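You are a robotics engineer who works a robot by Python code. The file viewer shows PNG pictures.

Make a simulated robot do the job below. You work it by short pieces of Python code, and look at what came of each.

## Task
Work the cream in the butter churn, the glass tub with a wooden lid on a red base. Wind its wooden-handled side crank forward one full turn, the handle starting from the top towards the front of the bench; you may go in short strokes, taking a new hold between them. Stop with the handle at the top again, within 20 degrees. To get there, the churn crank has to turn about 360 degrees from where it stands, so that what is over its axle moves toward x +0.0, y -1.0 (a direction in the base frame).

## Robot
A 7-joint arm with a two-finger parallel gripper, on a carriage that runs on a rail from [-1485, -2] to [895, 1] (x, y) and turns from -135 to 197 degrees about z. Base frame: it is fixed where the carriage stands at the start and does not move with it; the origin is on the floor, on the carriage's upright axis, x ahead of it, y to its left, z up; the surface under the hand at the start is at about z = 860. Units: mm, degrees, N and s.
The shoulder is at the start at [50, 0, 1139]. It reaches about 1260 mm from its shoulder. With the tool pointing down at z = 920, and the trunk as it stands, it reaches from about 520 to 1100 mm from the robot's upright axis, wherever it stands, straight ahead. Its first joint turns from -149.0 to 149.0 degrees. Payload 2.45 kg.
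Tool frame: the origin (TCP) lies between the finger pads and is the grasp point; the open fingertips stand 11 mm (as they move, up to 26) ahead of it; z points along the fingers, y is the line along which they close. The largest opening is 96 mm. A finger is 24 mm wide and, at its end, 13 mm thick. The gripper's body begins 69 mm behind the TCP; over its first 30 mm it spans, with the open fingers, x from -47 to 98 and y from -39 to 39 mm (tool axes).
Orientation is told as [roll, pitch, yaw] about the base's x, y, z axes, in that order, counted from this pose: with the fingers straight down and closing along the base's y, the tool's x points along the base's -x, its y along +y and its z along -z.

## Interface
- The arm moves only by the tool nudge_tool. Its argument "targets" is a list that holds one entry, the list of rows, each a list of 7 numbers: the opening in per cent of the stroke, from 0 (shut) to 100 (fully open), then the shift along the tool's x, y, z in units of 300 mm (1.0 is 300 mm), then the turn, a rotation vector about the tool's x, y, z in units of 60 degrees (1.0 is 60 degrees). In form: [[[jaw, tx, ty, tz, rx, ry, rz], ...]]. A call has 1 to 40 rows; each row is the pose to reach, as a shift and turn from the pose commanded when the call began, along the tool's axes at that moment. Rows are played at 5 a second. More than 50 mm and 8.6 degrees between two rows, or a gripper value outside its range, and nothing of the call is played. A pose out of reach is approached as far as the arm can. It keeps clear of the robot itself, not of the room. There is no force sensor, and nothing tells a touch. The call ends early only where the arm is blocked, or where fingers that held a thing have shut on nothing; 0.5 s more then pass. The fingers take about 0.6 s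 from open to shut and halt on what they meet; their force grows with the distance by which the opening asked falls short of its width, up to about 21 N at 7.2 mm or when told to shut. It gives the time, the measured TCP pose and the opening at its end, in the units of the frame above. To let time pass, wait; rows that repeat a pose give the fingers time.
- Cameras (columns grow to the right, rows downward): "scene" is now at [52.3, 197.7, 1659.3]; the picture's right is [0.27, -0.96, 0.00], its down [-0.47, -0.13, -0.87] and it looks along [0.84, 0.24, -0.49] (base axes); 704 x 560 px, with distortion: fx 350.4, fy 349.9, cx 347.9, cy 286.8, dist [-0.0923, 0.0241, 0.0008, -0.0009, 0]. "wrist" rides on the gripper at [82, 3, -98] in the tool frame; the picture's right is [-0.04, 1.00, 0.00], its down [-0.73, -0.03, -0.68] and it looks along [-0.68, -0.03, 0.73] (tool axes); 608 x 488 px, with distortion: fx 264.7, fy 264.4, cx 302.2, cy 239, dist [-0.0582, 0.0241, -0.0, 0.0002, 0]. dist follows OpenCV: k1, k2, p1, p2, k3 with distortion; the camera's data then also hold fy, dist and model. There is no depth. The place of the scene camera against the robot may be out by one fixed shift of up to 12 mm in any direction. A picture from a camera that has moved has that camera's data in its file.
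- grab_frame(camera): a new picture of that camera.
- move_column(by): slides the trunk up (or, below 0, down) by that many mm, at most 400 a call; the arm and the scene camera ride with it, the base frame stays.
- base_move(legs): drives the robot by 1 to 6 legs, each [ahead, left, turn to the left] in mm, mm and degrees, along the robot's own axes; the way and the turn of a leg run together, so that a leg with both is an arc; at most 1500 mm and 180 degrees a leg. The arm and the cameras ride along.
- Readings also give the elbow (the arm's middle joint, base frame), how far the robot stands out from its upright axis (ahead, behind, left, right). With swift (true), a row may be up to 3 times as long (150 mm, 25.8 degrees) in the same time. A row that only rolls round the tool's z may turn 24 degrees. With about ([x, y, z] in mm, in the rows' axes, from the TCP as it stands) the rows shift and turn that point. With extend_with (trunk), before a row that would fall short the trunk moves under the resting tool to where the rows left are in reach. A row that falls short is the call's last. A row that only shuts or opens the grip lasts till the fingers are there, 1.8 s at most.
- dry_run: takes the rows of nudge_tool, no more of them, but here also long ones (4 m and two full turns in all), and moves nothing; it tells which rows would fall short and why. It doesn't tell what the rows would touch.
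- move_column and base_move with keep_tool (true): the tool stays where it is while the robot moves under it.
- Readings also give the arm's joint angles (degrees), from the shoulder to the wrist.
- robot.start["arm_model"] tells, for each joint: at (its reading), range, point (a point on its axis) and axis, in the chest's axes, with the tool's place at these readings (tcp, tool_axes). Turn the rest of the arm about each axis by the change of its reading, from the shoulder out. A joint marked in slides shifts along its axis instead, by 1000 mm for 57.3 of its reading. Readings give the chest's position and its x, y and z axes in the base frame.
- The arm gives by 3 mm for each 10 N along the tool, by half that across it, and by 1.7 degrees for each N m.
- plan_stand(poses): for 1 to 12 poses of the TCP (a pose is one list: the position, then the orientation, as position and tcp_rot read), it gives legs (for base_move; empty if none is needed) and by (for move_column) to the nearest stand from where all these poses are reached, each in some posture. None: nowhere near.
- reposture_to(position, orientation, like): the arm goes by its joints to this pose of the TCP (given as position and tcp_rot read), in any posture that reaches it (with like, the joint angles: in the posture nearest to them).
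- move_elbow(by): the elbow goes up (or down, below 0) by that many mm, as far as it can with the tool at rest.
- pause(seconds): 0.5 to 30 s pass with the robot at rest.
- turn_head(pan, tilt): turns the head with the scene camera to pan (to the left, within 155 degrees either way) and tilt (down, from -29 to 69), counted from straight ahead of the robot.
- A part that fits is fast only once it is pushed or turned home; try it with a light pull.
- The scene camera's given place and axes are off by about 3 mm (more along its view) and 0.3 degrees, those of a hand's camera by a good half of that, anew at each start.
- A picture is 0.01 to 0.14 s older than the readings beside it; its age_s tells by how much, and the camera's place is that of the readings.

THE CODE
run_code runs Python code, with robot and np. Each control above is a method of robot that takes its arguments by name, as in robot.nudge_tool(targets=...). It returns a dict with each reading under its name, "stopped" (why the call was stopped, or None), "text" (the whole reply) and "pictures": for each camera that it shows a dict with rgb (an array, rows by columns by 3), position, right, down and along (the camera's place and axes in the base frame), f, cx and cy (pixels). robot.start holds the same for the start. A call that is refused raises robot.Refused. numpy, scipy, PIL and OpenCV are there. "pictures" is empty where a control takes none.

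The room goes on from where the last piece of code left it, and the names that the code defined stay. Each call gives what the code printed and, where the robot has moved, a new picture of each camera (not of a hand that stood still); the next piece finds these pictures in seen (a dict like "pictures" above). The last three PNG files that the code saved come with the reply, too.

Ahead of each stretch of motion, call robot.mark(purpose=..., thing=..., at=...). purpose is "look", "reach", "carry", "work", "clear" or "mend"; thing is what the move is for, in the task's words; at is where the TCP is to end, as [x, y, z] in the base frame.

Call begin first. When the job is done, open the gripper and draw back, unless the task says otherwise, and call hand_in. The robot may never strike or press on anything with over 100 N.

Request:
begin()

```text
The code runs in /workdir/runs/start0.
t: 0.0
position: [322.3, 574.0, 999.6]
tcp_rot: [0.1, 0.0, 0.0]
gripper_width: 96.2
joint angles: [-64.6, 96.9, 7.3, 3.1, 0.0, -96.9, 64.6]
elbow: [281.8, 486.0, 1205.8]
trunk travel left (down, up): [-644.0, 66.0]
robot x, y, heading: [-0.6, 0.2, -0.2]
stands out: [1105.0, 1695.0, 645.0, 218.0]
chest position: [-0.2, 0.2, 1139.6]
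chest axes: [[1.0, 0.0, 0.0], [0.0, 1.0, 0.0], [0.0, 0.0, 1.0]]
head pan, tilt: [15.9, 29.5]
at 0 s; pictures: scene, wrist
```

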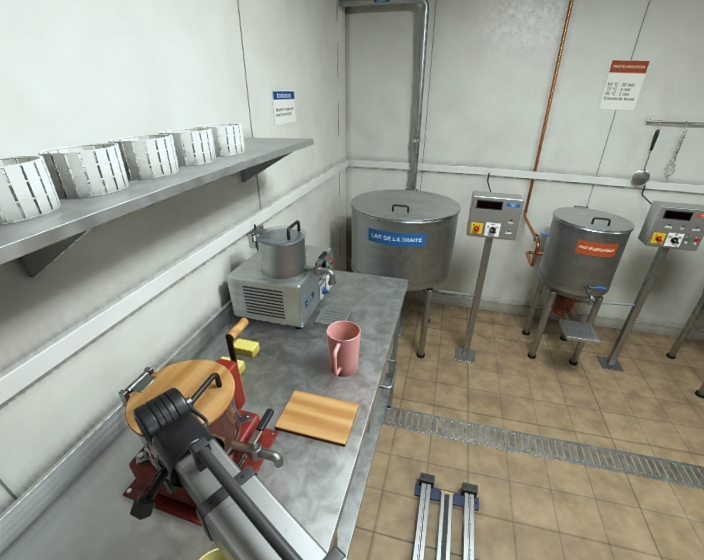

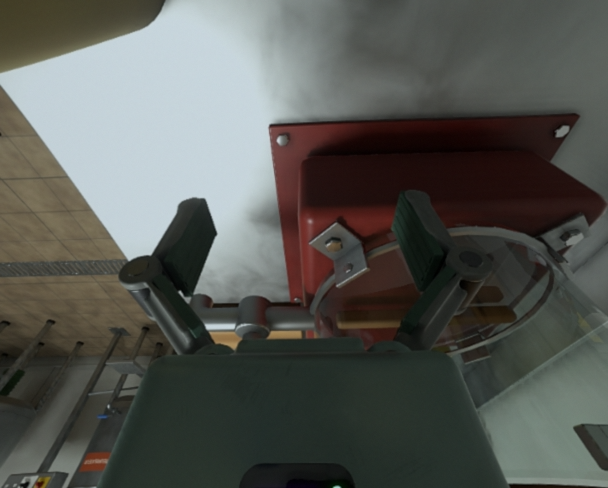

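```python
import numpy as np, cv2, pprint
from PIL import Image
s=robot.start
for k,v in s.items():
    if k!='pictures': print(k, v)
for c,p in s['pictures'].items():
    print(c,{k:v for k,v in p.items() if k!='rgb'})
im=Image.fromarray(s['pictures']['scene']['rgb'])
im.crop((100,290,380,560)).resize((1120,1080),Image.LANCZOS).save('a.png')
```

```text
stopped None
text t: 0.0
position: [322.3, 574.0, 999.6]
tcp_rot: [0.1, 0.0, 0.0]
gripper_width: 96.2
joint angles: [-64.6, 96.9, 7.3, 3.1, 0.0, -96.9, 64.6]
elbow: [281.8, 486.0, 1205.8]
trunk travel left (down, up): [-644.0, 66.0]
robot x, y, heading: [-0.6, 0.2, -0.2]
stands out: [1105.0, 1695.0, 645.0, 218.0]
chest position: [-0.2, 0.2, 1139.6]
chest axes: [[1.0, 0.0, 0.0], [0.0, 1.0, 0.0], [0.0, 0.0, 1.0]]
head pan, tilt: [15.9, 29.5]
t 0.0
position [322.3, 574.0, 999.6]
tcp_rot [0.1, 0.0, 0.0]
gripper_width 96.2
joint angles [-64.6, 96.9, 7.3, 3.1, 0.0, -96.9, 64.6]
elbow [281.8, 486.0, 1205.8]
trunk travel left (down, up) [-644.0, 66.0]
robot x, y, heading [-0.6, 0.2, -0.2]
stands out [1105.0, 1695.0, 645.0, 218.0]
chest position [-0.2, 0.2, 1139.6]
chest axes [[1.0, 0.0, 0.0], [0.0, 1.0, 0.0], [0.0, 0.0, 1.0]]
head pan, tilt [15.9, 29.5]
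arm_model {'at': [-64.65, 96.92, 7.26, 3.12, 0.0, -96.92, 64.65], 'range': [[-147.0, 147.0], [38.0, 138.0], [0.0, 17.0], [0.0, 17.0], [-164.0, 164.0], [-115.0, 115.0], [-172.0, 172.0]], 'point': [[50.0, 0.0, -130.0], [50.0, 0.0, 0.0], [248.4, 418.7, 56.2], [280.1, 485.5, 65.2], [280.1, 485.5, 65.2], [322.6, 575.2, 77.2], [322.6, 575.3, 12.2]], 'axis': [[0.0, 0.0, -1.0], [0.9037, -0.4282, 0.0], [0.4251, 0.8971, 0.1205], [0.4251, 0.8971, 0.1205], [0.4251, 0.8971, 0.1205], [0.9037, -0.4282, 0.0], [0.0001, 0.0, -1.0]], 'slides': [False, False, True, True, False, False, False], 'tcp': [322.6, 575.3, -139.4], 'tool_axes': [[-1.0, 0.0001, -0.0001], [0.0001, 1.0, 0.0], [0.0001, 0.0, -1.0]]}
scene {'position': array([  52.3,  197.7, 1659.3]), 'right': array([ 0.2739, -0.9618,  0.    ]), 'down': array([-0.4733, -0.1348, -0.8705]), 'along': array([ 0.8372,  0.2384, -0.4921]), 'f': 350.4, 'cx': 347.9, 'cy': 286.8, 'fy': 349.9, 'dist': array([-0.0923,  0.0241,  0.0008, -0.0009,  0.    ]), 'model': 'radial', 'age_s': 0.098}
wrist {'position': array([ 240.5,  579.1, 1098.9]), 'right': array([ 4.070e-02,  9.992e-01, -2.000e-04]), 'down': array([ 0.7338, -0.0298,  0.6787]), 'along': array([ 0.6782, -0.0277, -0.7344]), 'f': 264.7, 'cx': 302.2, 'cy': 239.0, 'fy': 264.4, 'dist': array([-0.0582,  0.0241, -0.    ,  0.0002,  0.    ]), 'model': 'radial', 'age_s': 0.088}
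at 0 s; pictures: a.png
```

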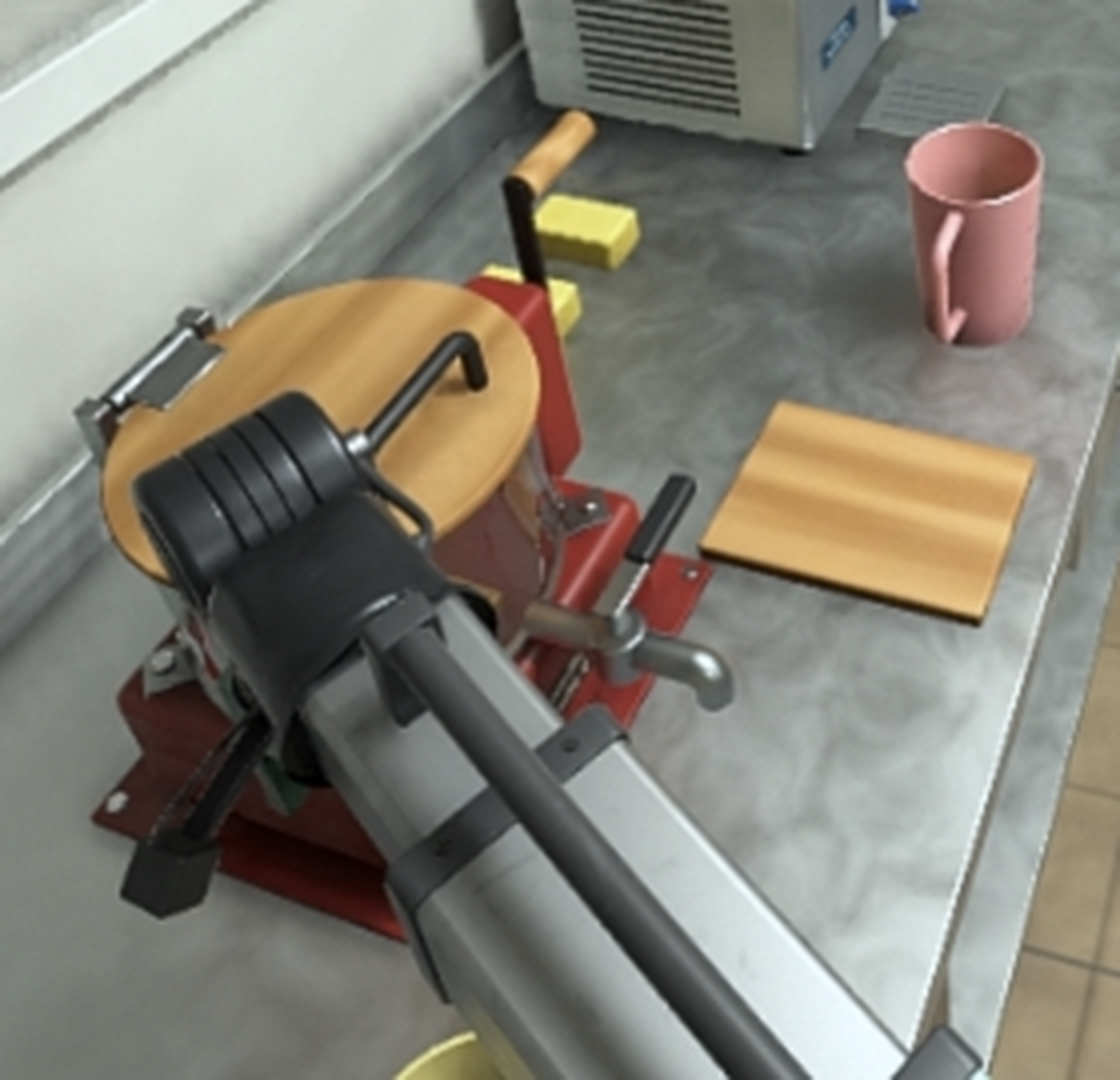

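```python
def K(p): return np.array([[p['f'],0,p['cx']],[0,p.get('fy',p['f']),p['cy']],[0,0,1.]])
def Rc(p): return np.array([p['right'],p['down'],p['along']],float)
def ray(p,u,v):
    x=cv2.undistortPointsIter(np.array([[[u,v]]],float),K(p),np.array(p['dist'],float),None,None,(3,100,1e-9))[0,0]
    d=Rc(p).T@np.array([x[0],x[1],1.]); return np.array(p['position'],float), d/np.linalg.norm(d)
def hit(p,u,v,ax,val):
    o,d=ray(p,u,v); return o+d*(val-o[ax])/d[ax]
def proj(p,P):
    P=np.atleast_2d(np.array(P,float)); c=(P-np.array(p['position']))@Rc(p).T
    return cv2.projectPoints(c,np.zeros(3),np.zeros(3),K(p),np.array(p['dist'],float))[0][:,0]
def tri(obs):
    A=np.zeros((3,3));b=np.zeros(3);rs=[]
    for p,u,v in obs:
        o,d=ray(p,u,v);M=np.eye(3)-np.outer(d,d);A+=M;b+=M@o;rs.append((o,M))
    X=np.linalg.solve(A,b); return X,[float(np.linalg.norm(M@(X-o))) for o,M in rs]
def crop(p,box,sc,name):
    Image.fromarray(p['rgb']).crop(box).resize((int((box[2]-box[0])*sc),int((box[3]-box[1])*sc)),Image.BICUBIC).save(name)
np.set_printoptions(precision=1,suppress=True)
S0=s['pictures']['scene'];W0=s['pictures']['wrist']
f=lambda a,b:(100+a/4-.5,290+b/4-.5)
for n,(a,b) in dict(pl1=(92,820),pl2=(714,563),board1=(700,555),board2=(983,625),board3=(1037,462),board4=(780,405),mug=(975,325),sp=(610,268),sp2=(560,335),mach=(800,152),edge=(940,950),edge2=(1110,385),back=(300,300)).items():
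    print(n,hit(S0,*f(a,b),2,860))
for n,(u,v) in dict(pl1=(579,115),pl3=(270,125),pl2=(291,305)).items(): print(n,hit(W0,u,v,2,862))
print(tri([(S0,*f(117,800)),(W0,562,131)]),tri([(S0,*f(692,572)),(W0,297,300)]))
for x in (600,620,640,660,680,700): print(x,hit(S0,*f(517,187),0,x),hit(S0,*f(580,128),0,x+85))
print('shelf',[hit(S0,313,140,2,z) for z in (1350,1400,1450)],[hit(S0,0,250,2,z) for z in (1350,1400,1450)])
```

```text
pl1 [322.4 820.1 860. ]
pl2 [598.2 550.3 860. ]
board1 [601.5 562.3 860. ]
board2 [603.  361.5 860. ]
board3 [745.5 362.  860. ]
board4 [745.6 564.8 860. ]
mug [871.6 446.7 860. ]
sp [850.7 769.2 860. ]
sp2 [764.9 767.5 860. ]
mach [1054.3  676.9  860. ]
edge [402.6 326.8 860. ]
edge2 [835.6 326.7 860. ]
back [ 736.3 1003.3  860. ]
pl1 [322.  816.8 862. ]
pl3 [321.7 547.4 862. ]
pl2 [601.6 546.5 862. ]
(array([340.4, 823.3, 849.6]), [0.09227279100390402, 0.092272791003956]) (array([582.1, 557.7, 866.7]), [0.6985401434961049, 0.6985401434960387])
600 [ 600.   643.6 1159.4] [ 685.   654.1 1142.1]
620 [ 620.   659.9 1141.1] [ 705.   668.5 1125.8]
640 [ 640.   676.2 1122.9] [ 725.   682.9 1109.5]
660 [ 660.   692.5 1104.6] [ 745.   697.3 1093.1]
680 [ 680.   708.7 1086.4] [ 765.   711.8 1076.8]
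700 [ 700.   725.  1068.1] [ 785.   726.2 1060.4]
shelf [array([2653.7, 1209. , 1350. ]), array([2233.2, 1045.6, 1400. ]), array([1812.6,  882.1, 1450. ])] [array([ 523.8, 1208.5, 1350. ]), array([ 447.6, 1045.1, 1400. ]), array([ 371.4,  881.7, 1450. ])]
at 0 s; pictures: none, as the robot has not moved
```

```python
robot.mark(purpose="look",thing="butter churn crank",at=[322,574,1000])
r=robot.turn_head(pan=80,tilt=48); print(r['text'])
```

```text
t: 1.8
position: [322.3, 573.9, 999.6]
tcp_rot: [0.1, 0.0, 0.0]
gripper_width: 96.2
joint angles: [-64.6, 96.9, 7.3, 3.1, 0.0, -96.9, 64.6]
elbow: [281.8, 486.0, 1205.8]
trunk travel left (down, up): [-644.0, 66.0]
robot x, y, heading: [-0.6, 0.2, -0.2]
stands out: [1105.0, 1695.0, 645.0, 218.0]
chest position: [-0.2, 0.2, 1139.6]
chest axes: [[1.0, 0.0, 0.0], [0.0, 1.0, 0.0], [0.0, 0.0, 1.0]]
head pan, tilt: [80.0, 47.9]
at 2 s; pictures: scene, wrist
```

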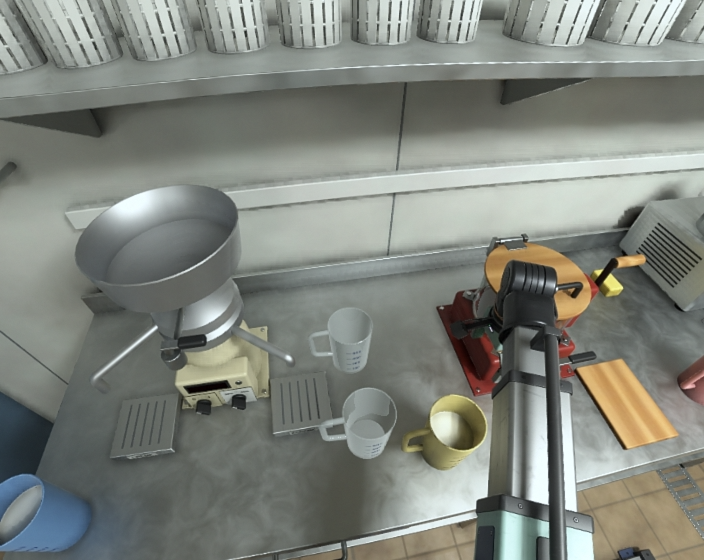

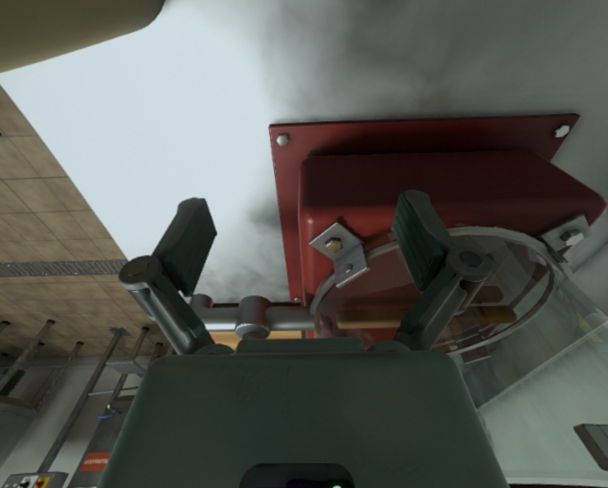

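```python
from scipy.spatial.transform import Rotation as Rot
S1=seen['scene']; print({k:v for k,v in S1.items() if k!='rgb'})
crop(S1,(430,210,680,420),4,'a.png')
print('jugs',hit(S1,458,421,2,1000),hit(S1,447,450,2,860),hit(S1,350,325,2,990),hit(S1,350,358,2,860))
print('handle',hit(S1,616,263,1,683),hit(S1,641,260,1,683))
print('lid',hit(S1,537,281,1,683),'lidhandle',hit(S1,579,286,1,620))
print('shelf',[hit(S1,350,70,2,z) for z in (1400,1450,1500)],'wall',hit(S1,390,275,2,860))
R0=np.diag([-1.,1,-1])
def Rtool(rpy): return Rot.from_euler('xyz',rpy,degrees=True).as_matrix()@R0
print(Rtool([0,50,0]).round(2).tolist())
cmdP=np.array([322.3,574,999.6]);cmdR=Rtool([0,0,0])
def rows(poses,P0,Rr):
    out=[]
    for jaw,P,R in poses:
        out.append([float(jaw)]+list(map(float,Rr.T@(np.array(P)-P0)/300))+list(map(float,Rot.from_matrix(Rr.T@R).as_rotvec(degrees=True)/60)))
    return [out]
ss=lambda t:t*t*(3-2*t)
N=10;poses=[]
for i in range(1,N+1):
    t=ss(i/N);a=50*t;R=Rtool([0,a,0])
    P=cmdP+np.array([-166*t,100*t*t,200*t]);poses.append((100-40*t,P,R))
print(robot.dry_run(targets=rows(poses,cmdP,cmdR))['text'])
```

```text
{'position': array([ -29.8,  255.6, 1628.8]), 'right': array([ 1. , -0.2,  0. ]), 'down': array([-0.1, -0.7, -0.7]), 'along': array([ 0.1,  0.7, -0.7]), 'f': 350.4, 'cx': 347.9, 'cy': 286.8, 'fy': 349.9, 'dist': array([-0.1,  0. ,  0. , -0. ,  0. ]), 'model': 'radial', 'age_s': 0.112}
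jugs [ 209.6  454.  1000. ] [216.8 442.9 860. ] [ 55.1 708.9 990. ] [ 54.3 701.  860. ]
handle [ 658.5  683.  1110.3] [ 730.3  683.  1108.6]
lid [ 464.1  683.  1086.3] lidhandle [ 503.5  620.  1131.1]
shelf [array([ 121.3, 1082.9, 1400. ]), array([  88.3,  902.1, 1450. ]), array([  55.3,  721.3, 1500. ])] wall [226.  964.3 860. ]
[[-0.64, 0.0, -0.77], [0.0, 1.0, 0.0], [0.77, 0.0, -0.64]]
would fall short: row 7, 8, 9, 10 (row 7: joint 6 at its end (1 is at the shoulder); short by 10.0 mm and 2.0 degrees; the last pose is in reach with the trunk moved by 50.0 mm; with extend_with the robot looks for a place from which the rows are in reach)
at 2 s; pictures: scene, wrist, a.png
```

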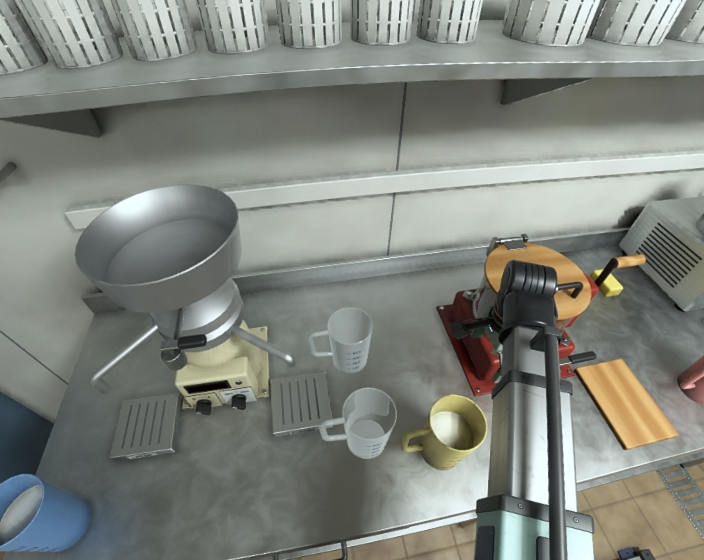

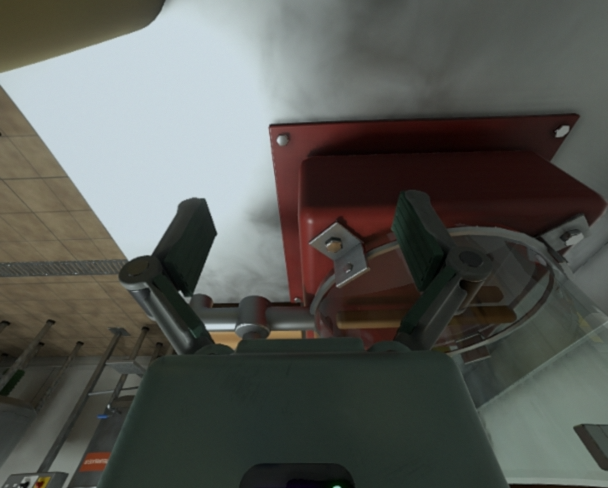

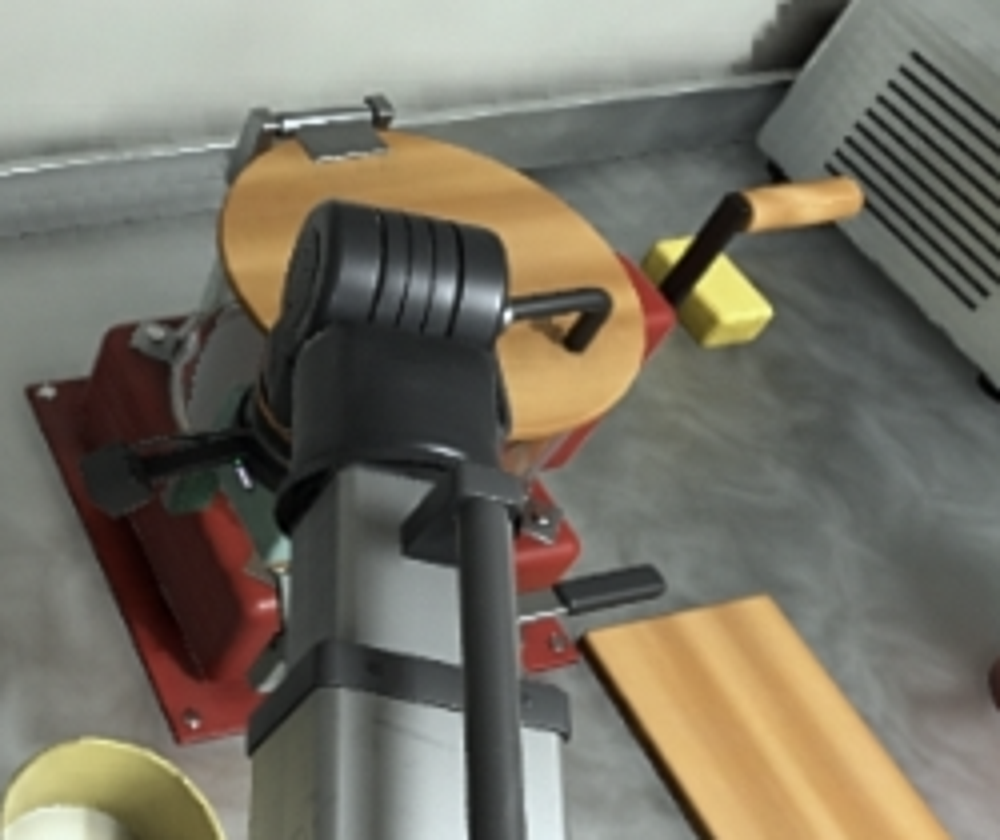

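```python
print('shelf back',hit(S0,250,138,1,985),hit(S1,490,21,1,985), 'bracket',hit(S1,503,105,1,985),hit(S0,30,277,1,985),hit(S0,243,181,1,985))
print('front',hit(S1,350,68,2,1490),hit(S1,350,83,1,755),hit(S1,590,79,2,1465))
print('mug top',hit(S0,343.5,330.5,0,872))
```

```text
shelf back [1380.5  985.  1504. ] [ 371.9  985.  1505.6] bracket [ 450.2  985.  1345.9] [ 445.8  985.  1347.1] [1289.4  985.  1350.7]
front [  63.5  766.5 1490. ] [  61.5  755.  1474.5] [ 454.7  774.8 1465. ]
mug top [ 872.   444.9 1023.4]
at 2 s; pictures: none, as the robot has not moved
```

```python
robot.mark(purpose="reach",thing="wooden handle of the churn crank",at=[780,660,1200])
r=robot.move_column(by=55); print(r['text'])
cmdP=np.array(r['position']);
N=8;poses=[]
goal=np.array([170,660,1200.])
for i in range(1,N+1):
    t=ss(i/N);R=Rtool([0,45*t,0]);d=goal-cmdP
    P=cmdP+np.array([d[0]*t,d[1]*t*t,d[2]*t]);poses.append((100-35*t,P,R))
T=rows(poses,cmdP,cmdR)
dr=robot.dry_run(targets=T);print(dr)
if 'would fall short' not in dr['text']:
    r=robot.nudge_tool(targets=T);print(r['text']);cmdP,cmdR=poses[-1][1:]
```

```text
t: 3.0
position: [323.0, 575.8, 1053.8]
tcp_rot: [0.1, 0.0, 0.0]
gripper_width: 96.2
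joint angles: [-64.7, 96.7, 7.3, 3.1, 0.0, -96.7, 64.7]
elbow: [280.0, 486.9, 1258.1]
trunk travel left (down, up): [-699.0, 11.0]
robot x, y, heading: [-0.6, 0.2, -0.2]
stands out: [1105.0, 1695.0, 645.0, 219.0]
chest position: [-1.1, 0.8, 1194.7]
chest axes: [[1.0, 0.0, 0.0], [0.0, 1.0, 0.0], [0.0, 0.0, 1.0]]
head pan, tilt: [80.0, 47.9]
{'stopped': None, 'text': 'every row is in reach', 'every row is in reach': '', 'pictures': {}}
t: 5.1
position: [169.2, 658.8, 1200.2]
tcp_rot: [-0.1, 44.9, 0.0]
gripper_width: 63.8
joint angles: [-67.6, 102.6, 9.7, 5.8, 45.9, -114.6, 83.0]
elbow: [287.2, 569.7, 1330.5]
joints allow a turn about the tool's z of: [90.0, -70.0]
trunk travel left (down, up): [-699.0, 11.0]
robot x, y, heading: [-0.6, 0.2, -0.2]
stands out: [1105.0, 1695.0, 712.0, 219.0]
chest position: [-1.1, 0.8, 1194.5]
chest axes: [[1.0, 0.0, 0.0], [0.0, 1.0, 0.0], [0.0, 0.0, 1.0]]
head pan, tilt: [80.0, 47.9]
at 5 s; pictures: scene, wrist
```

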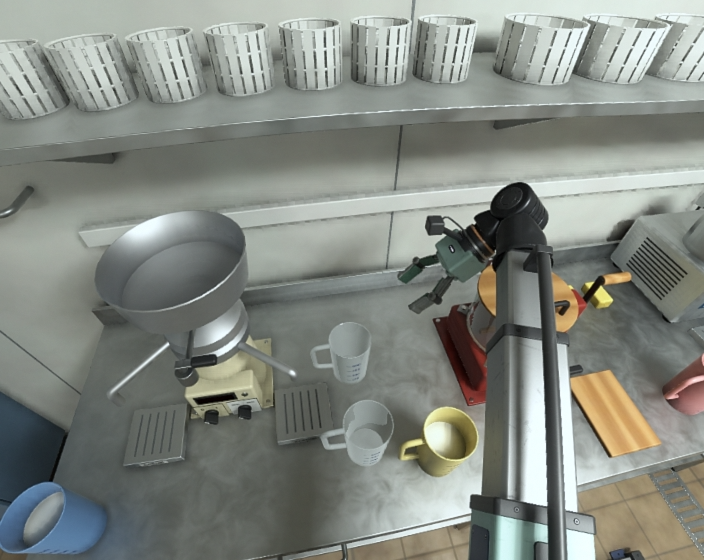

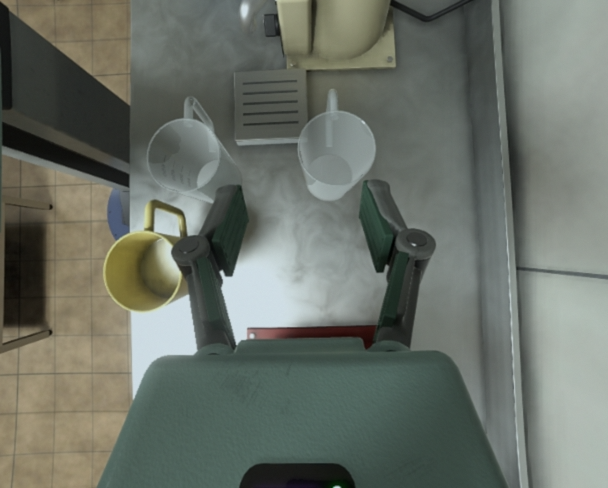

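```python
S2=seen['scene'];W2=seen['wrist']
robot.mark(purpose="reach",thing="wooden handle of the churn crank",at=[770,660,1200])
r=robot.base_move(legs=[[600,0,0]]); print(r['text'])
```

```text
t: 8.4
position: [782.0, 658.8, 1201.0]
tcp_rot: [0.1, 45.0, 0.0]
gripper_width: 63.8
joint angles: [-67.5, 102.6, 9.7, 5.8, 45.9, -114.6, 83.0]
elbow: [896.4, 566.8, 1334.8]
trunk travel left (down, up): [-701.0, 9.0]
robot x, y, heading: [611.6, 0.5, 0.2]
stands out: [494.0, 2306.0, 711.0, 219.0]
chest position: [611.1, -0.2, 1196.3]
chest axes: [[1.0, -0.0008, -0.0005], [0.0008, 1.0, 0.0003], [0.0005, -0.0003, 1.0]]
head pan, tilt: [80.0, 47.9]
at 8 s; pictures: scene, wrist
```

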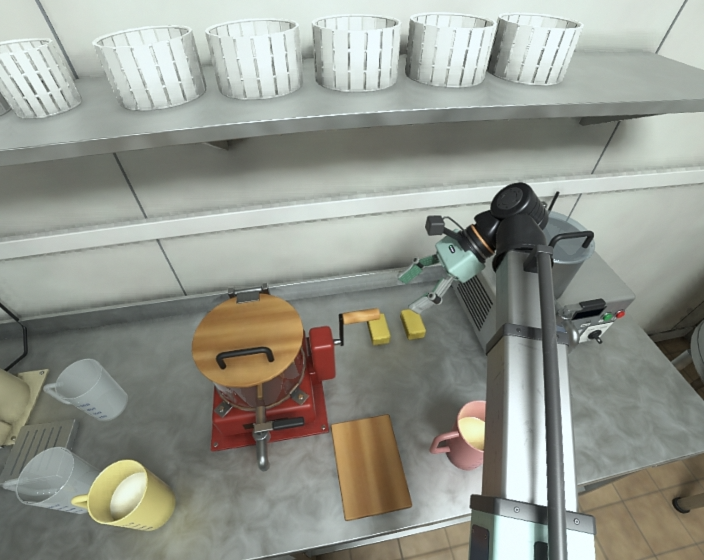

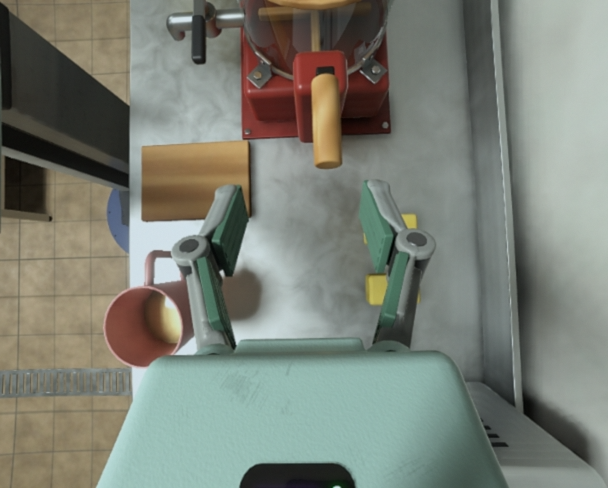

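```python
def avg(cam,n=6):
    ps=[robot.grab_frame(camera=cam)['pictures'][cam] for _ in range(n)]
    p=dict(ps[-1]);p['rgb']=np.mean([q['rgb'].astype(float) for q in ps],0).round().astype(np.uint8);return p
S3=avg('scene',3);W3=avg('wrist',3)
with np.printoptions(precision=4):
    for p in (S3,W3): print({k:v for k,v in p.items() if k!='rgb'})
crop(S3,(295,295,395,395),10,'a.png');crop(W3,(270,40,380,180),8,'b.png')
```

```text
{'position': array([ 582.1,  256.1, 1685.2]), 'right': array([ 0.9846, -0.1748, -0.0006]), 'down': array([-0.1302, -0.7308, -0.6701]), 'along': array([ 0.1167,  0.6598, -0.7423]), 'f': 350.4, 'cx': 347.9, 'cy': 286.8, 'fy': 349.9, 'dist': array([-0.0923,  0.0241,  0.0008, -0.0009,  0.    ]), 'model': 'radial', 'age_s': 0.087}
{'position': array([ 792.1,  661.6, 1328.7]), 'right': array([ 0.0299,  0.9992, -0.0283]), 'down': array([ 0.9988, -0.031 , -0.038 ]), 'along': array([-0.0389, -0.0271, -0.9989]), 'f': 264.7, 'cx': 302.2, 'cy': 239.0, 'fy': 264.4, 'dist': array([-0.0582,  0.0241, -0.    ,  0.0002,  0.    ]), 'model': 'radial', 'age_s': 0.111}
at 8 s; pictures: a.png, b.png
```

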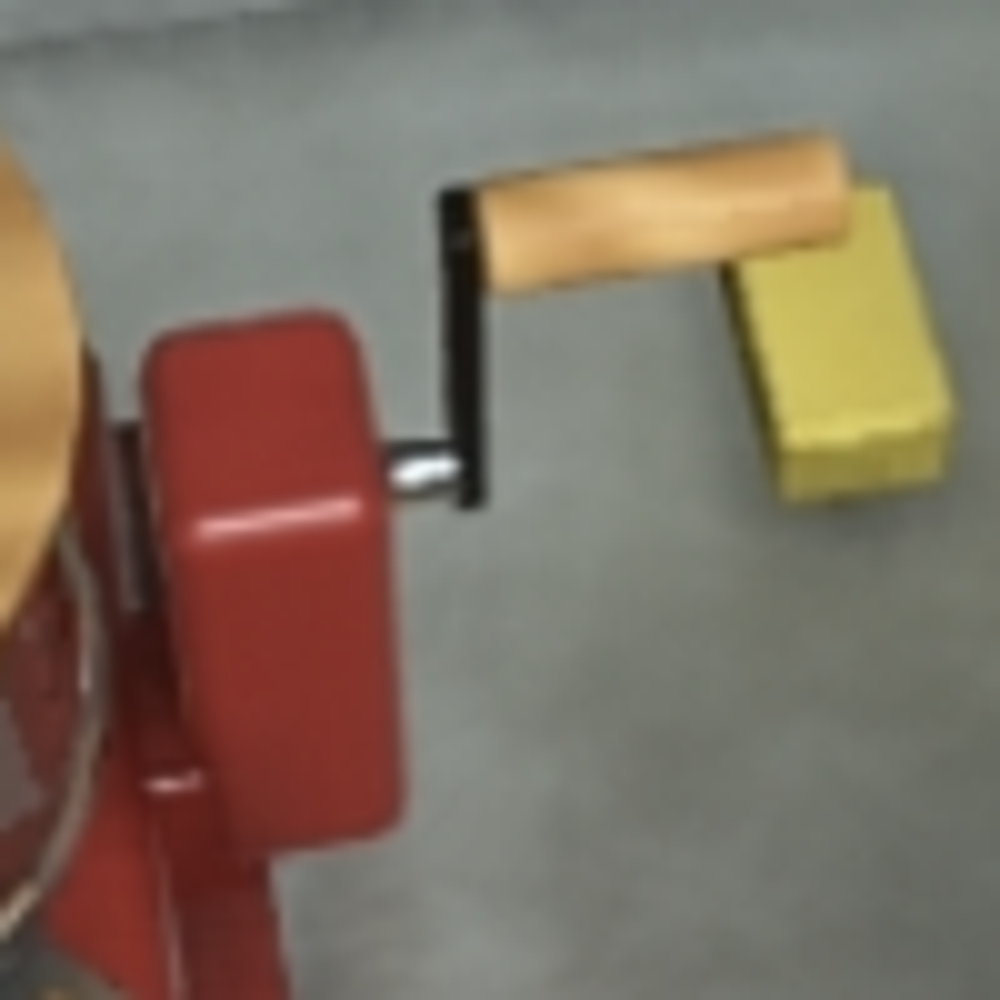

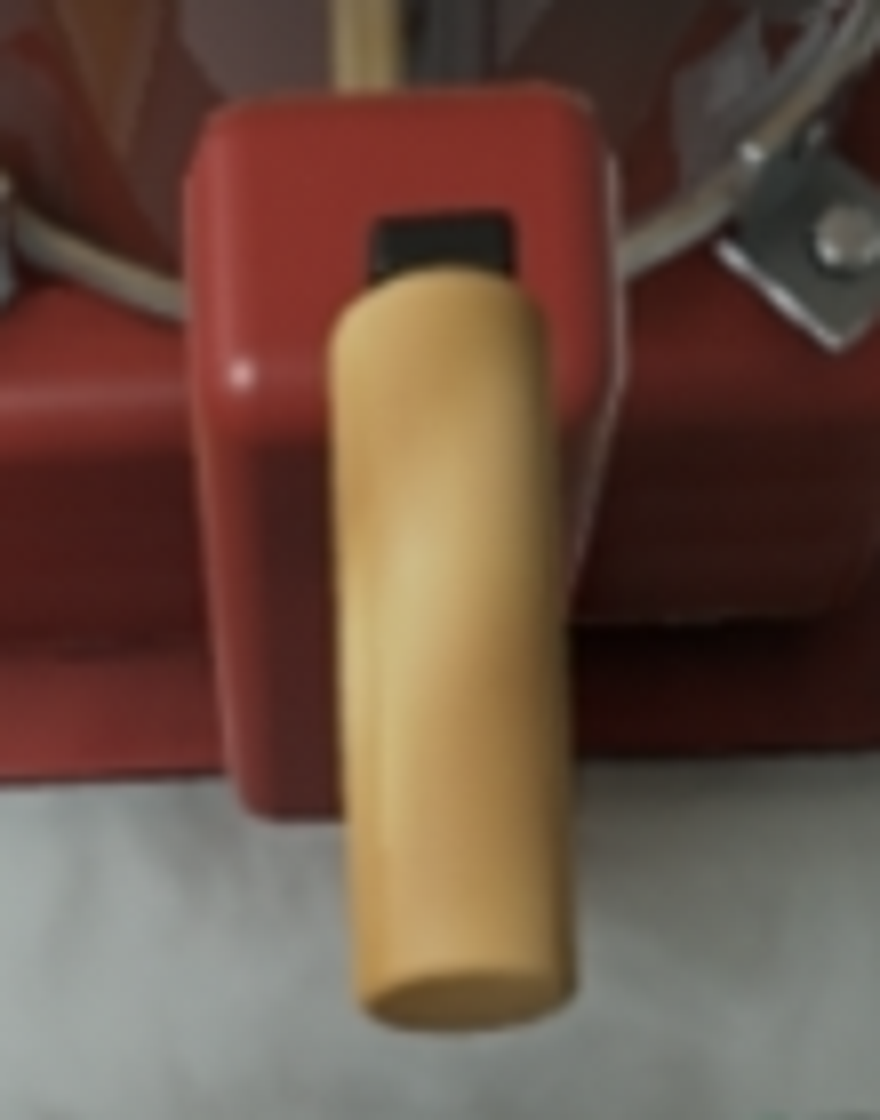

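```python
fs=lambda a,b:(295+a/10-.5,295+b/10-.5)
fw=lambda a,b:(270+a/8-.5,40+b/8-.5)
f1=lambda a,b:(430+a/4-.5,210+b/4-.5)
E=tri([(S3,*fs(838,186)),(W3,*fw(468,998))]);print('end',E)
print('end scene only',tri([(S3,*fs(838,186)),(S1,*f1(850,196)),(S0,*f(578,128))]))
print('root scene only',tri([(S3,*fs(484,240)),(S1,*f1(742,212)),(S0,*f(522,182))]))
print('root',tri([(S3,*fs(484,240)),(W3,*fw(441,335))]))
for y in (678,680,683,686): print(y,'axle',hit(S3,*fs(420,470),1,y),'handle',hit(S3,*fs(660,213),1,y))
print('handle w',hit(W3,*fw(354,980),2,1110),hit(W3,*fw(578,975),2,1110))
print('box',hit(W3,*fw(187,280),2,1050),hit(W3,*fw(622,270),2,1050))
crop(S3,(200,380,350,470),7,'a.png');crop(W3,(230,50,410,160),6,'b.png')
```

```text
end (array([ 721.7,  679.7, 1114. ]), [1.3979597434082227, 1.3979597434081934])
end scene only (array([ 719.5,  678.6, 1117.2]), [0.4549296056112378, 2.5549076411965728, 2.8725776391507742])
root scene only (array([ 646.2,  677. , 1120. ]), [1.07016757872236, 1.235308207746111, 1.7212463922602133])
root (array([ 647.9,  680.1, 1111.6]), [1.7192456183639655, 1.7192456183640703])
678 axle [ 631.3  678.  1036.5] handle [ 682.7  678.  1117.4]
680 axle [ 631.5  680.  1033.4] handle [ 683.2  680.  1114.7]
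683 axle [ 631.9  683.  1028.8] handle [ 683.9  683.  1110.7]
686 axle [ 632.2  686.  1024.2] handle [ 684.6  686.  1106.7]
handle w [ 719.2  667.3 1110. ] [ 719.5  690.8 1110. ]
box [ 599.2  649.2 1050. ] [ 600.6  708.9 1050. ]
at 8 s; pictures: a.png, b.png
```

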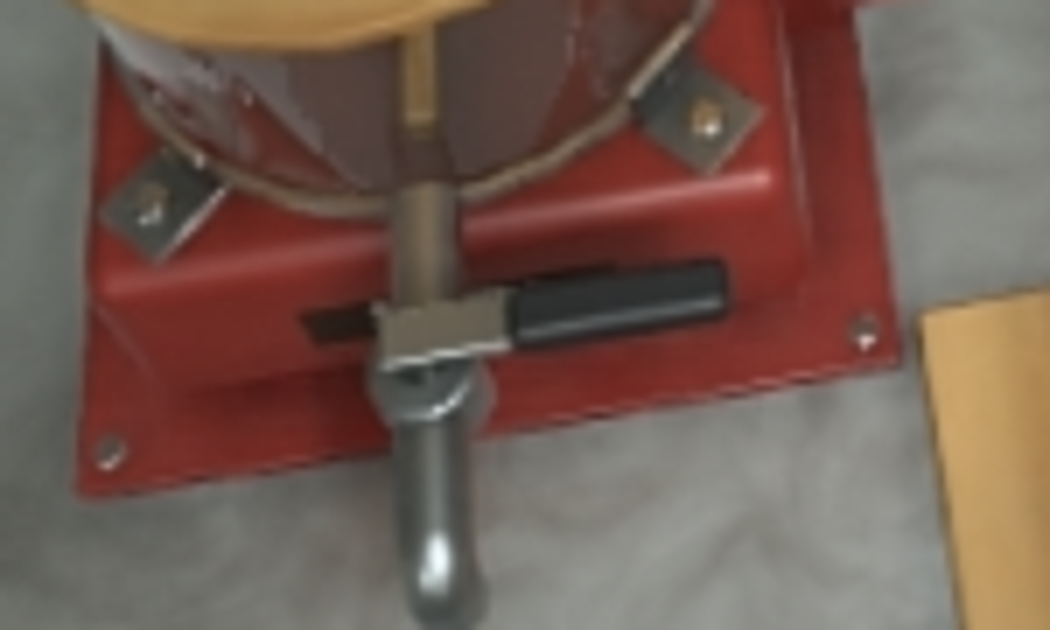

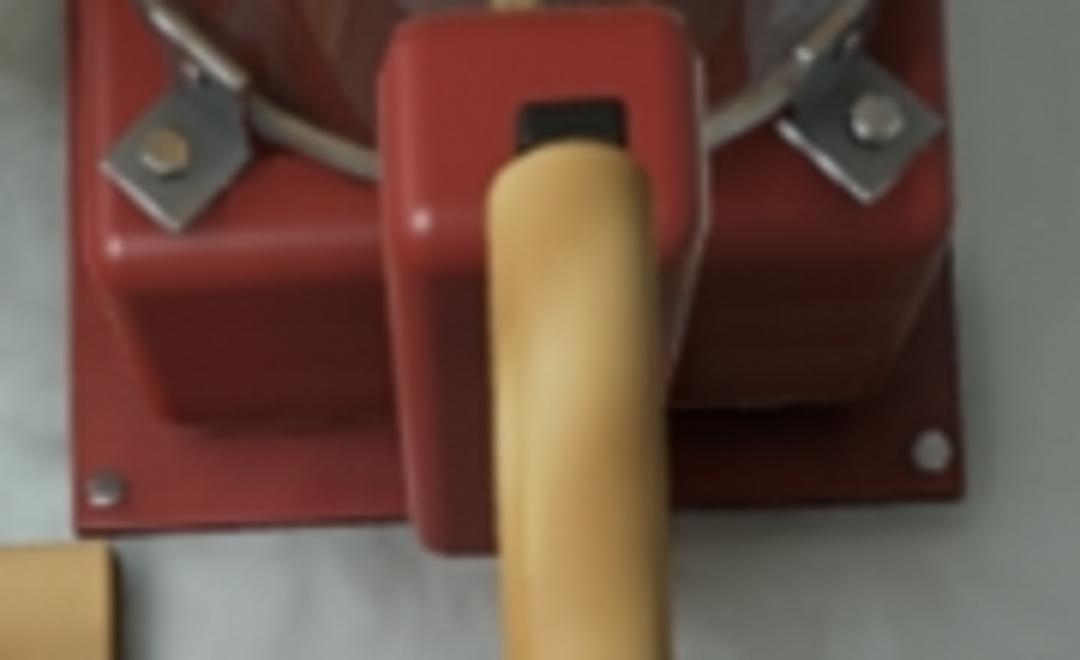

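```python
fa=lambda a,b:(200+a/7-.5,380+b/7-.5);fb=lambda a,b:(230+a/6-.5,50+b/6-.5)
print('bolts W3',hit(W3,*fb(105,490),2,868),hit(W3,*fb(931,452),2,868))
print('bolts S3',hit(S3,*fa(110,452),2,868),hit(S3,*fa(864,331),2,868))
print('bolts W0',hit(W0,282.5,140,2,868),hit(W0,562,131,2,868))
cmdP=np.array(r['position']);cmdR=Rtool(r['tcp_rot'])
G=np.array([692,679,1113.]);RG=Rtool([0,45,0])
pre=G-RG[:,2]*50
robot.mark(purpose="reach",thing="wooden handle of the churn crank",at=G.tolist())
N=4;poses=[(65,cmdP+(pre-cmdP)*ss(i/N),RG) for i in range(1,N+1)]
T=rows(poses,cmdP,cmdR);dr=robot.dry_run(targets=T);print(dr['text'])
if 'would fall short' not in dr['text']:
    r=robot.nudge_tool(targets=T);print(r['text']);cmdP,cmdR=poses[-1][1:];print(cmdP)
```

```text
bolts W3 [576.5 555.5 868. ] [574.9 802.2 868. ]
bolts S3 [327.9 558.9 868. ] [576.3 559.  868. ]
bolts W0 [333.3 557.8 868. ] [332.9 805.2 868. ]
every row is in reach
t: 10.3
position: [726.8, 678.9, 1148.5]
tcp_rot: [0.2, 44.9, 0.0]
gripper_width: 63.8
joint angles: [-72.2, 98.5, 9.4, 5.5, 45.1, -108.5, 83.3]
elbow: [850.4, 585.1, 1287.1]
joints allow a turn about the tool's z of: [80.0, -250.0]
trunk travel left (down, up): [-701.0, 9.0]
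robot x, y, heading: [609.0, 2.0, 0.4]
stands out: [495.0, 2306.0, 731.0, 218.0]
chest position: [611.0, 0.9, 1195.1]
chest axes: [[1.0, -0.0008, 0.0], [0.0008, 1.0, 0.0], [0.0, 0.0, 1.0]]
head pan, tilt: [80.0, 47.9]
[ 727.4  679.  1148.4]
at 10 s; pictures: scene, wrist
```

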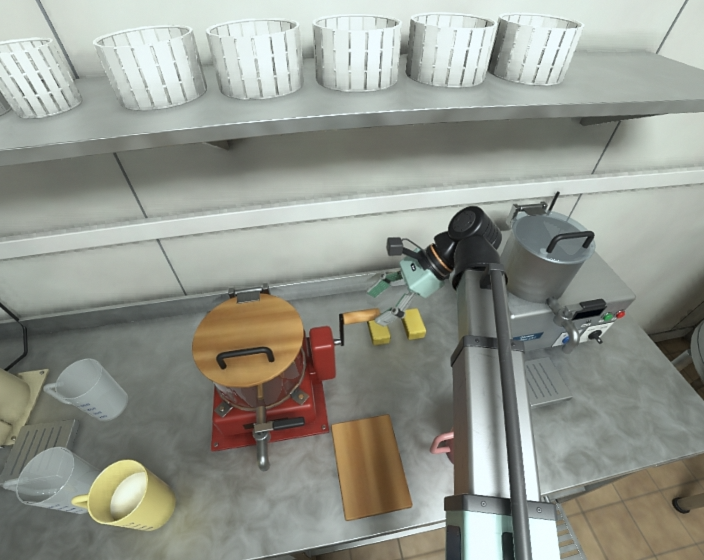

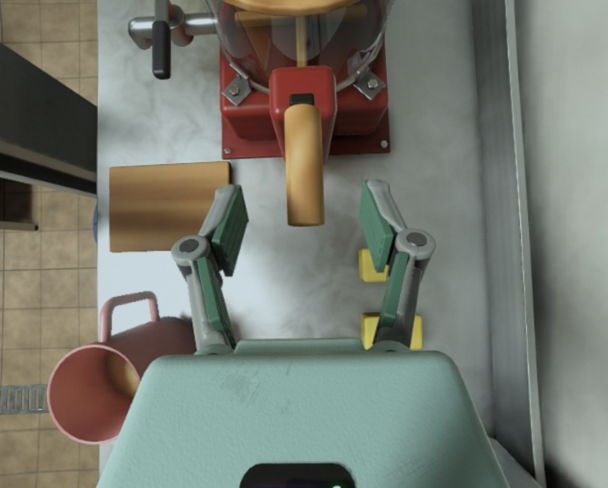

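```python
S4=seen['scene'];W4=seen['wrist']
crop(W4,(250,85,360,235),7,'a.png')
print(W4['position'])
print('mug rim',tri([(W3,146,327),(W4,98.5,394)]),tri([(W3,104.5,326),(W4,48.5,394)]))
print([hit(W3,u,v,2,1020) for u,v in ((104.5,326),(147,286),(186,328),(145,367))])
# arm clearance to mug rim
sh=np.array([661,1,1195.]);C=np.array([692,679,1032.]);Rr=81
rim=np.array([[865+48*np.cos(a),442+48*np.sin(a),1023] for a in np.linspace(0,6.28,60)])
for th in range(0,360,30):
    P=C+Rr*np.array([0,-np.sin(np.radians(th)),np.cos(np.radians(th))]);w=P-RG[:,2]*217
    d=(w-sh)/np.linalg.norm(w-sh);q=rim-sh;print(th,w,np.linalg.norm(q-np.outer(q@d,d),axis=1).min().round())
```

```text
[ 737.4  682.6 1274.4]
mug rim (array([ 885.8,  451.9, 1001.5]), [1.226346832792136, 1.2263468327919629]) (array([ 883.8,  398.5, 1003.6]), [1.7201049391165368, 1.7201049391166066])
[array([ 878.4,  410.1, 1020. ]), array([ 830.9,  464.9, 1020. ]), array([ 881.5,  512.2, 1020. ]), array([ 927.8,  460.3, 1020. ])]
0 [ 845.4  679.  1266.4] 221.0
30 [ 845.4  638.5 1255.6] 215.0
60 [ 845.4  608.9 1225.9] 196.0
90 [ 845.4  598.  1185.4] 165.0
120 [ 845.4  608.9 1144.9] 134.0
150 [ 845.4  638.5 1115.3] 115.0
180 [ 845.4  679.  1104.4] 113.0
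210 [ 845.4  719.5 1115.3] 126.0
240 [ 845.4  749.1 1144.9] 147.0
270 [ 845.4  760.  1185.4] 172.0
300 [ 845.4  749.1 1225.9] 196.0
330 [ 845.4  719.5 1255.6] 213.0
at 10 s; pictures: a.png
```

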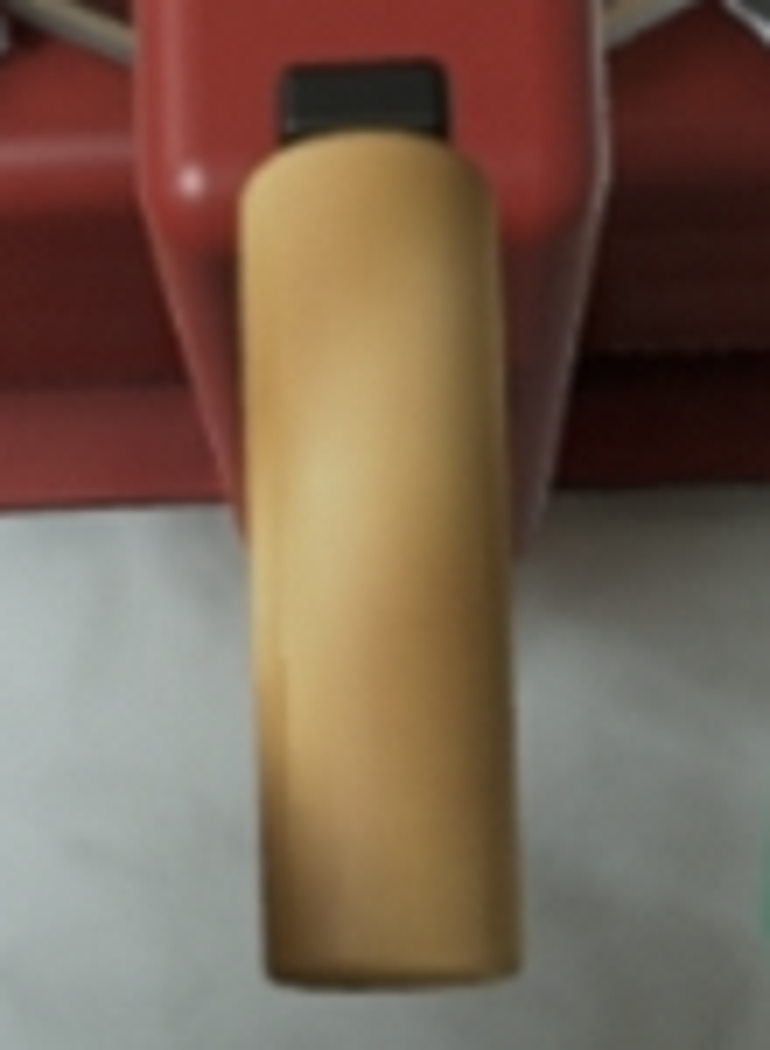

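```python
f4=lambda a,b:(250+a/7-.5,85+b/7-.5)
print('end',tri([(W3,*fw(468,996)),(W4,*f4(394,978))]),tri([(W3,*fw(468,996)),(W4,*f4(394,978)),(S3,*fs(838,186))]))
print('root',tri([(S3,*fs(484,240)),(W3,*fw(441,335)),(W4,*f4(368,195))]))
for z in (1110,1114,1118):
    print(z,hit(W4,*f4(264,960),2,z),hit(W4,*f4(524,955),2,z),hit(W4,*f4(239,220),2,z),hit(W4,*f4(499,215),2,z),hit(W3,*fw(354,980),2,z),hit(W3,*fw(578,975),2,z))
G=np.array([692,679,1113.]);Rr=81;C=G-[0,0,Rr]
circ=lambda th:C+Rr*np.array([0,-np.sin(np.radians(th)),np.cos(np.radians(th))])
print(robot.dry_run(targets=rows([(0,circ(t),RG) for t in range(0,361,15)],cmdP,cmdR))['text'])
```

```text
end (array([ 721.8,  680. , 1110.3]), [0.9432762143075143, 0.9432762143073544]) (array([ 721.9,  680.3, 1113.5]), [1.502697409528588, 0.8311540625431081, 1.3416079726239487])
root (array([ 648.5,  680.6, 1110.5]), [2.242723157534269, 1.5853149347395052, 1.5505921386226869])
1110 [ 720.1  669.3 1110. ] [ 720.4  692.5 1110. ] [ 651.8  668.8 1110. ] [ 652.4  692.6 1110. ] [ 719.2  667.3 1110. ] [ 719.5  690.8 1110. ]
1114 [ 720.5  669.7 1114. ] [ 720.8  692.3 1114. ] [ 653.9  669.1 1114. ] [ 654.4  692.3 1114. ] [ 720.5  667.2 1114. ] [ 720.8  690.2 1114. ]
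1118 [ 720.9  670.  1118. ] [ 721.2  692.  1118. ] [ 656.   669.5 1118. ] [ 656.5  692.1 1118. ] [ 721.8  667.1 1118. ] [ 722.1  689.7 1118. ]
every row is in reach
at 10 s; pictures: scene, wrist
```

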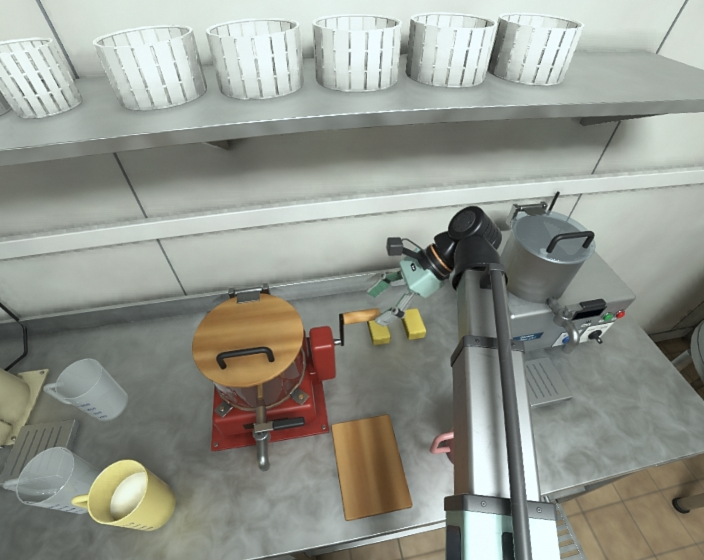

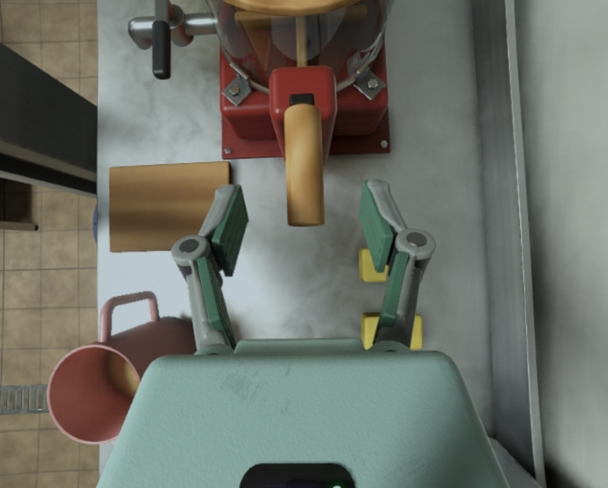

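```python
G=np.array([694,680.3,1113.]);Rr=80.5;C=G-[0,0,Rr]
robot.mark(purpose="reach",thing="wooden handle of the churn crank",at=G.tolist())
N=4;poses=[(65-10*i/N,cmdP+(G-cmdP)*ss(i/N),RG) for i in range(1,N+1)]+[(0,G,RG)]
r=robot.nudge_tool(targets=rows(poses,cmdP,cmdR));print(r['text']);cmdP,cmdR=poses[-1][1:]
```

```text
t: 12.0
position: [692.1, 681.9, 1113.3]
tcp_rot: [0.1, 44.9, 0.0]
gripper_width: 23.6
joint angles: [-74.7, 95.8, 9.0, 5.2, 44.8, -104.8, 83.2]
elbow: [820.9, 585.8, 1257.0]
joints allow a turn about the tool's z of: [90.0, -250.0]
trunk travel left (down, up): [-701.0, 9.0]
robot x, y, heading: [609.0, 2.0, 0.4]
stands out: [495.0, 2306.0, 721.0, 219.0]
chest position: [611.1, 0.8, 1195.1]
chest axes: [[1.0, -0.0008, 0.0], [0.0008, 1.0, 0.0001], [0.0, -0.0001, 1.0]]
head pan, tilt: [80.0, 47.9]
at 12 s; pictures: scene, wrist
```

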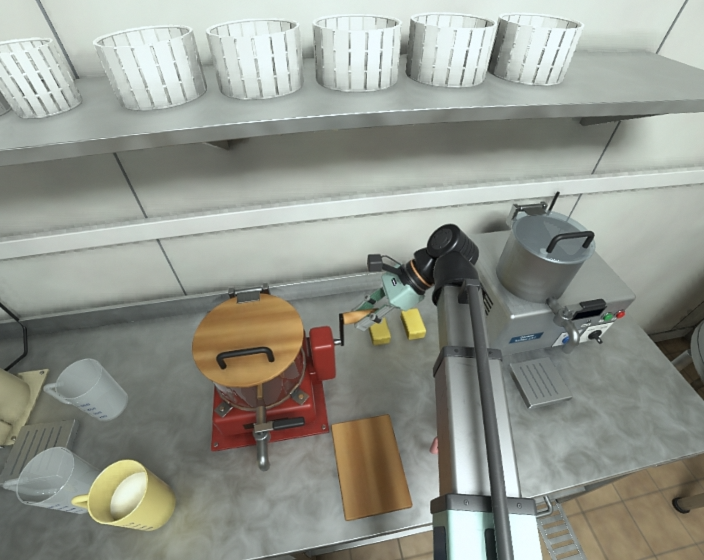

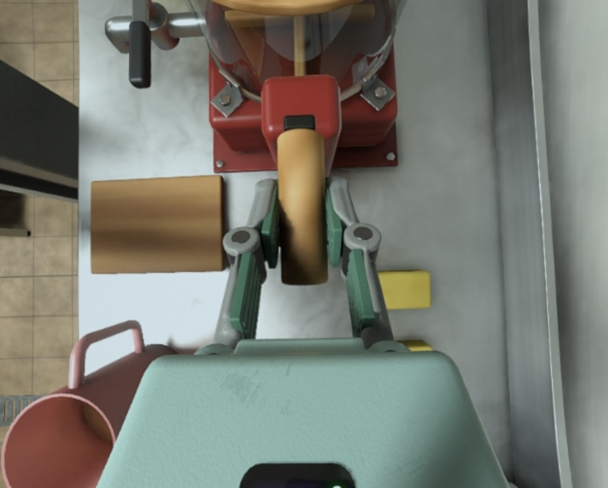

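```python
S5=seen['scene'];W5=seen['wrist']
def sweep(a0,a1,n):
    w=np.ones(n);w[0]=w[-1]=.4;w[1]=w[-2]=.8
    return a0+(a1-a0)*np.cumsum(w)/w.sum()
robot.mark(purpose="work",thing="churn crank",at=circ(120).tolist())
poses=[(0,circ(t),RG) for t in sweep(0,120,14)]
r=robot.nudge_tool(targets=rows(poses,cmdP,cmdR));print(r['text']);cmdP,cmdR=poses[-1][1:];print(cmdP)
p=robot.grab_frame(camera='scene')['pictures']['scene'];crop(p,(295,295,455,420),6,'a.png')
```

```text
t: 15.3
position: [693.6, 605.4, 992.8]
tcp_rot: [0.1, 45.1, 0.5]
gripper_width: 22.3
joint angles: [-72.9, 85.4, 6.9, 3.2, 43.1, -98.7, 74.3]
elbow: [817.5, 508.0, 1152.6]
joints allow a turn about the tool's z of: [90.0, -240.0]
trunk travel left (down, up): [-701.0, 9.0]
robot x, y, heading: [609.0, 2.0, 0.4]
stands out: [495.0, 2306.0, 651.0, 219.0]
chest position: [610.0, -0.2, 1195.9]
chest axes: [[1.0, -0.0008, -0.0001], [0.0008, 1.0, 0.001], [0.0001, -0.001, 1.0]]
head pan, tilt: [80.0, 47.9]
[694.  610.6 992.2]
at 15 s; pictures: scene, wrist, a.png
```

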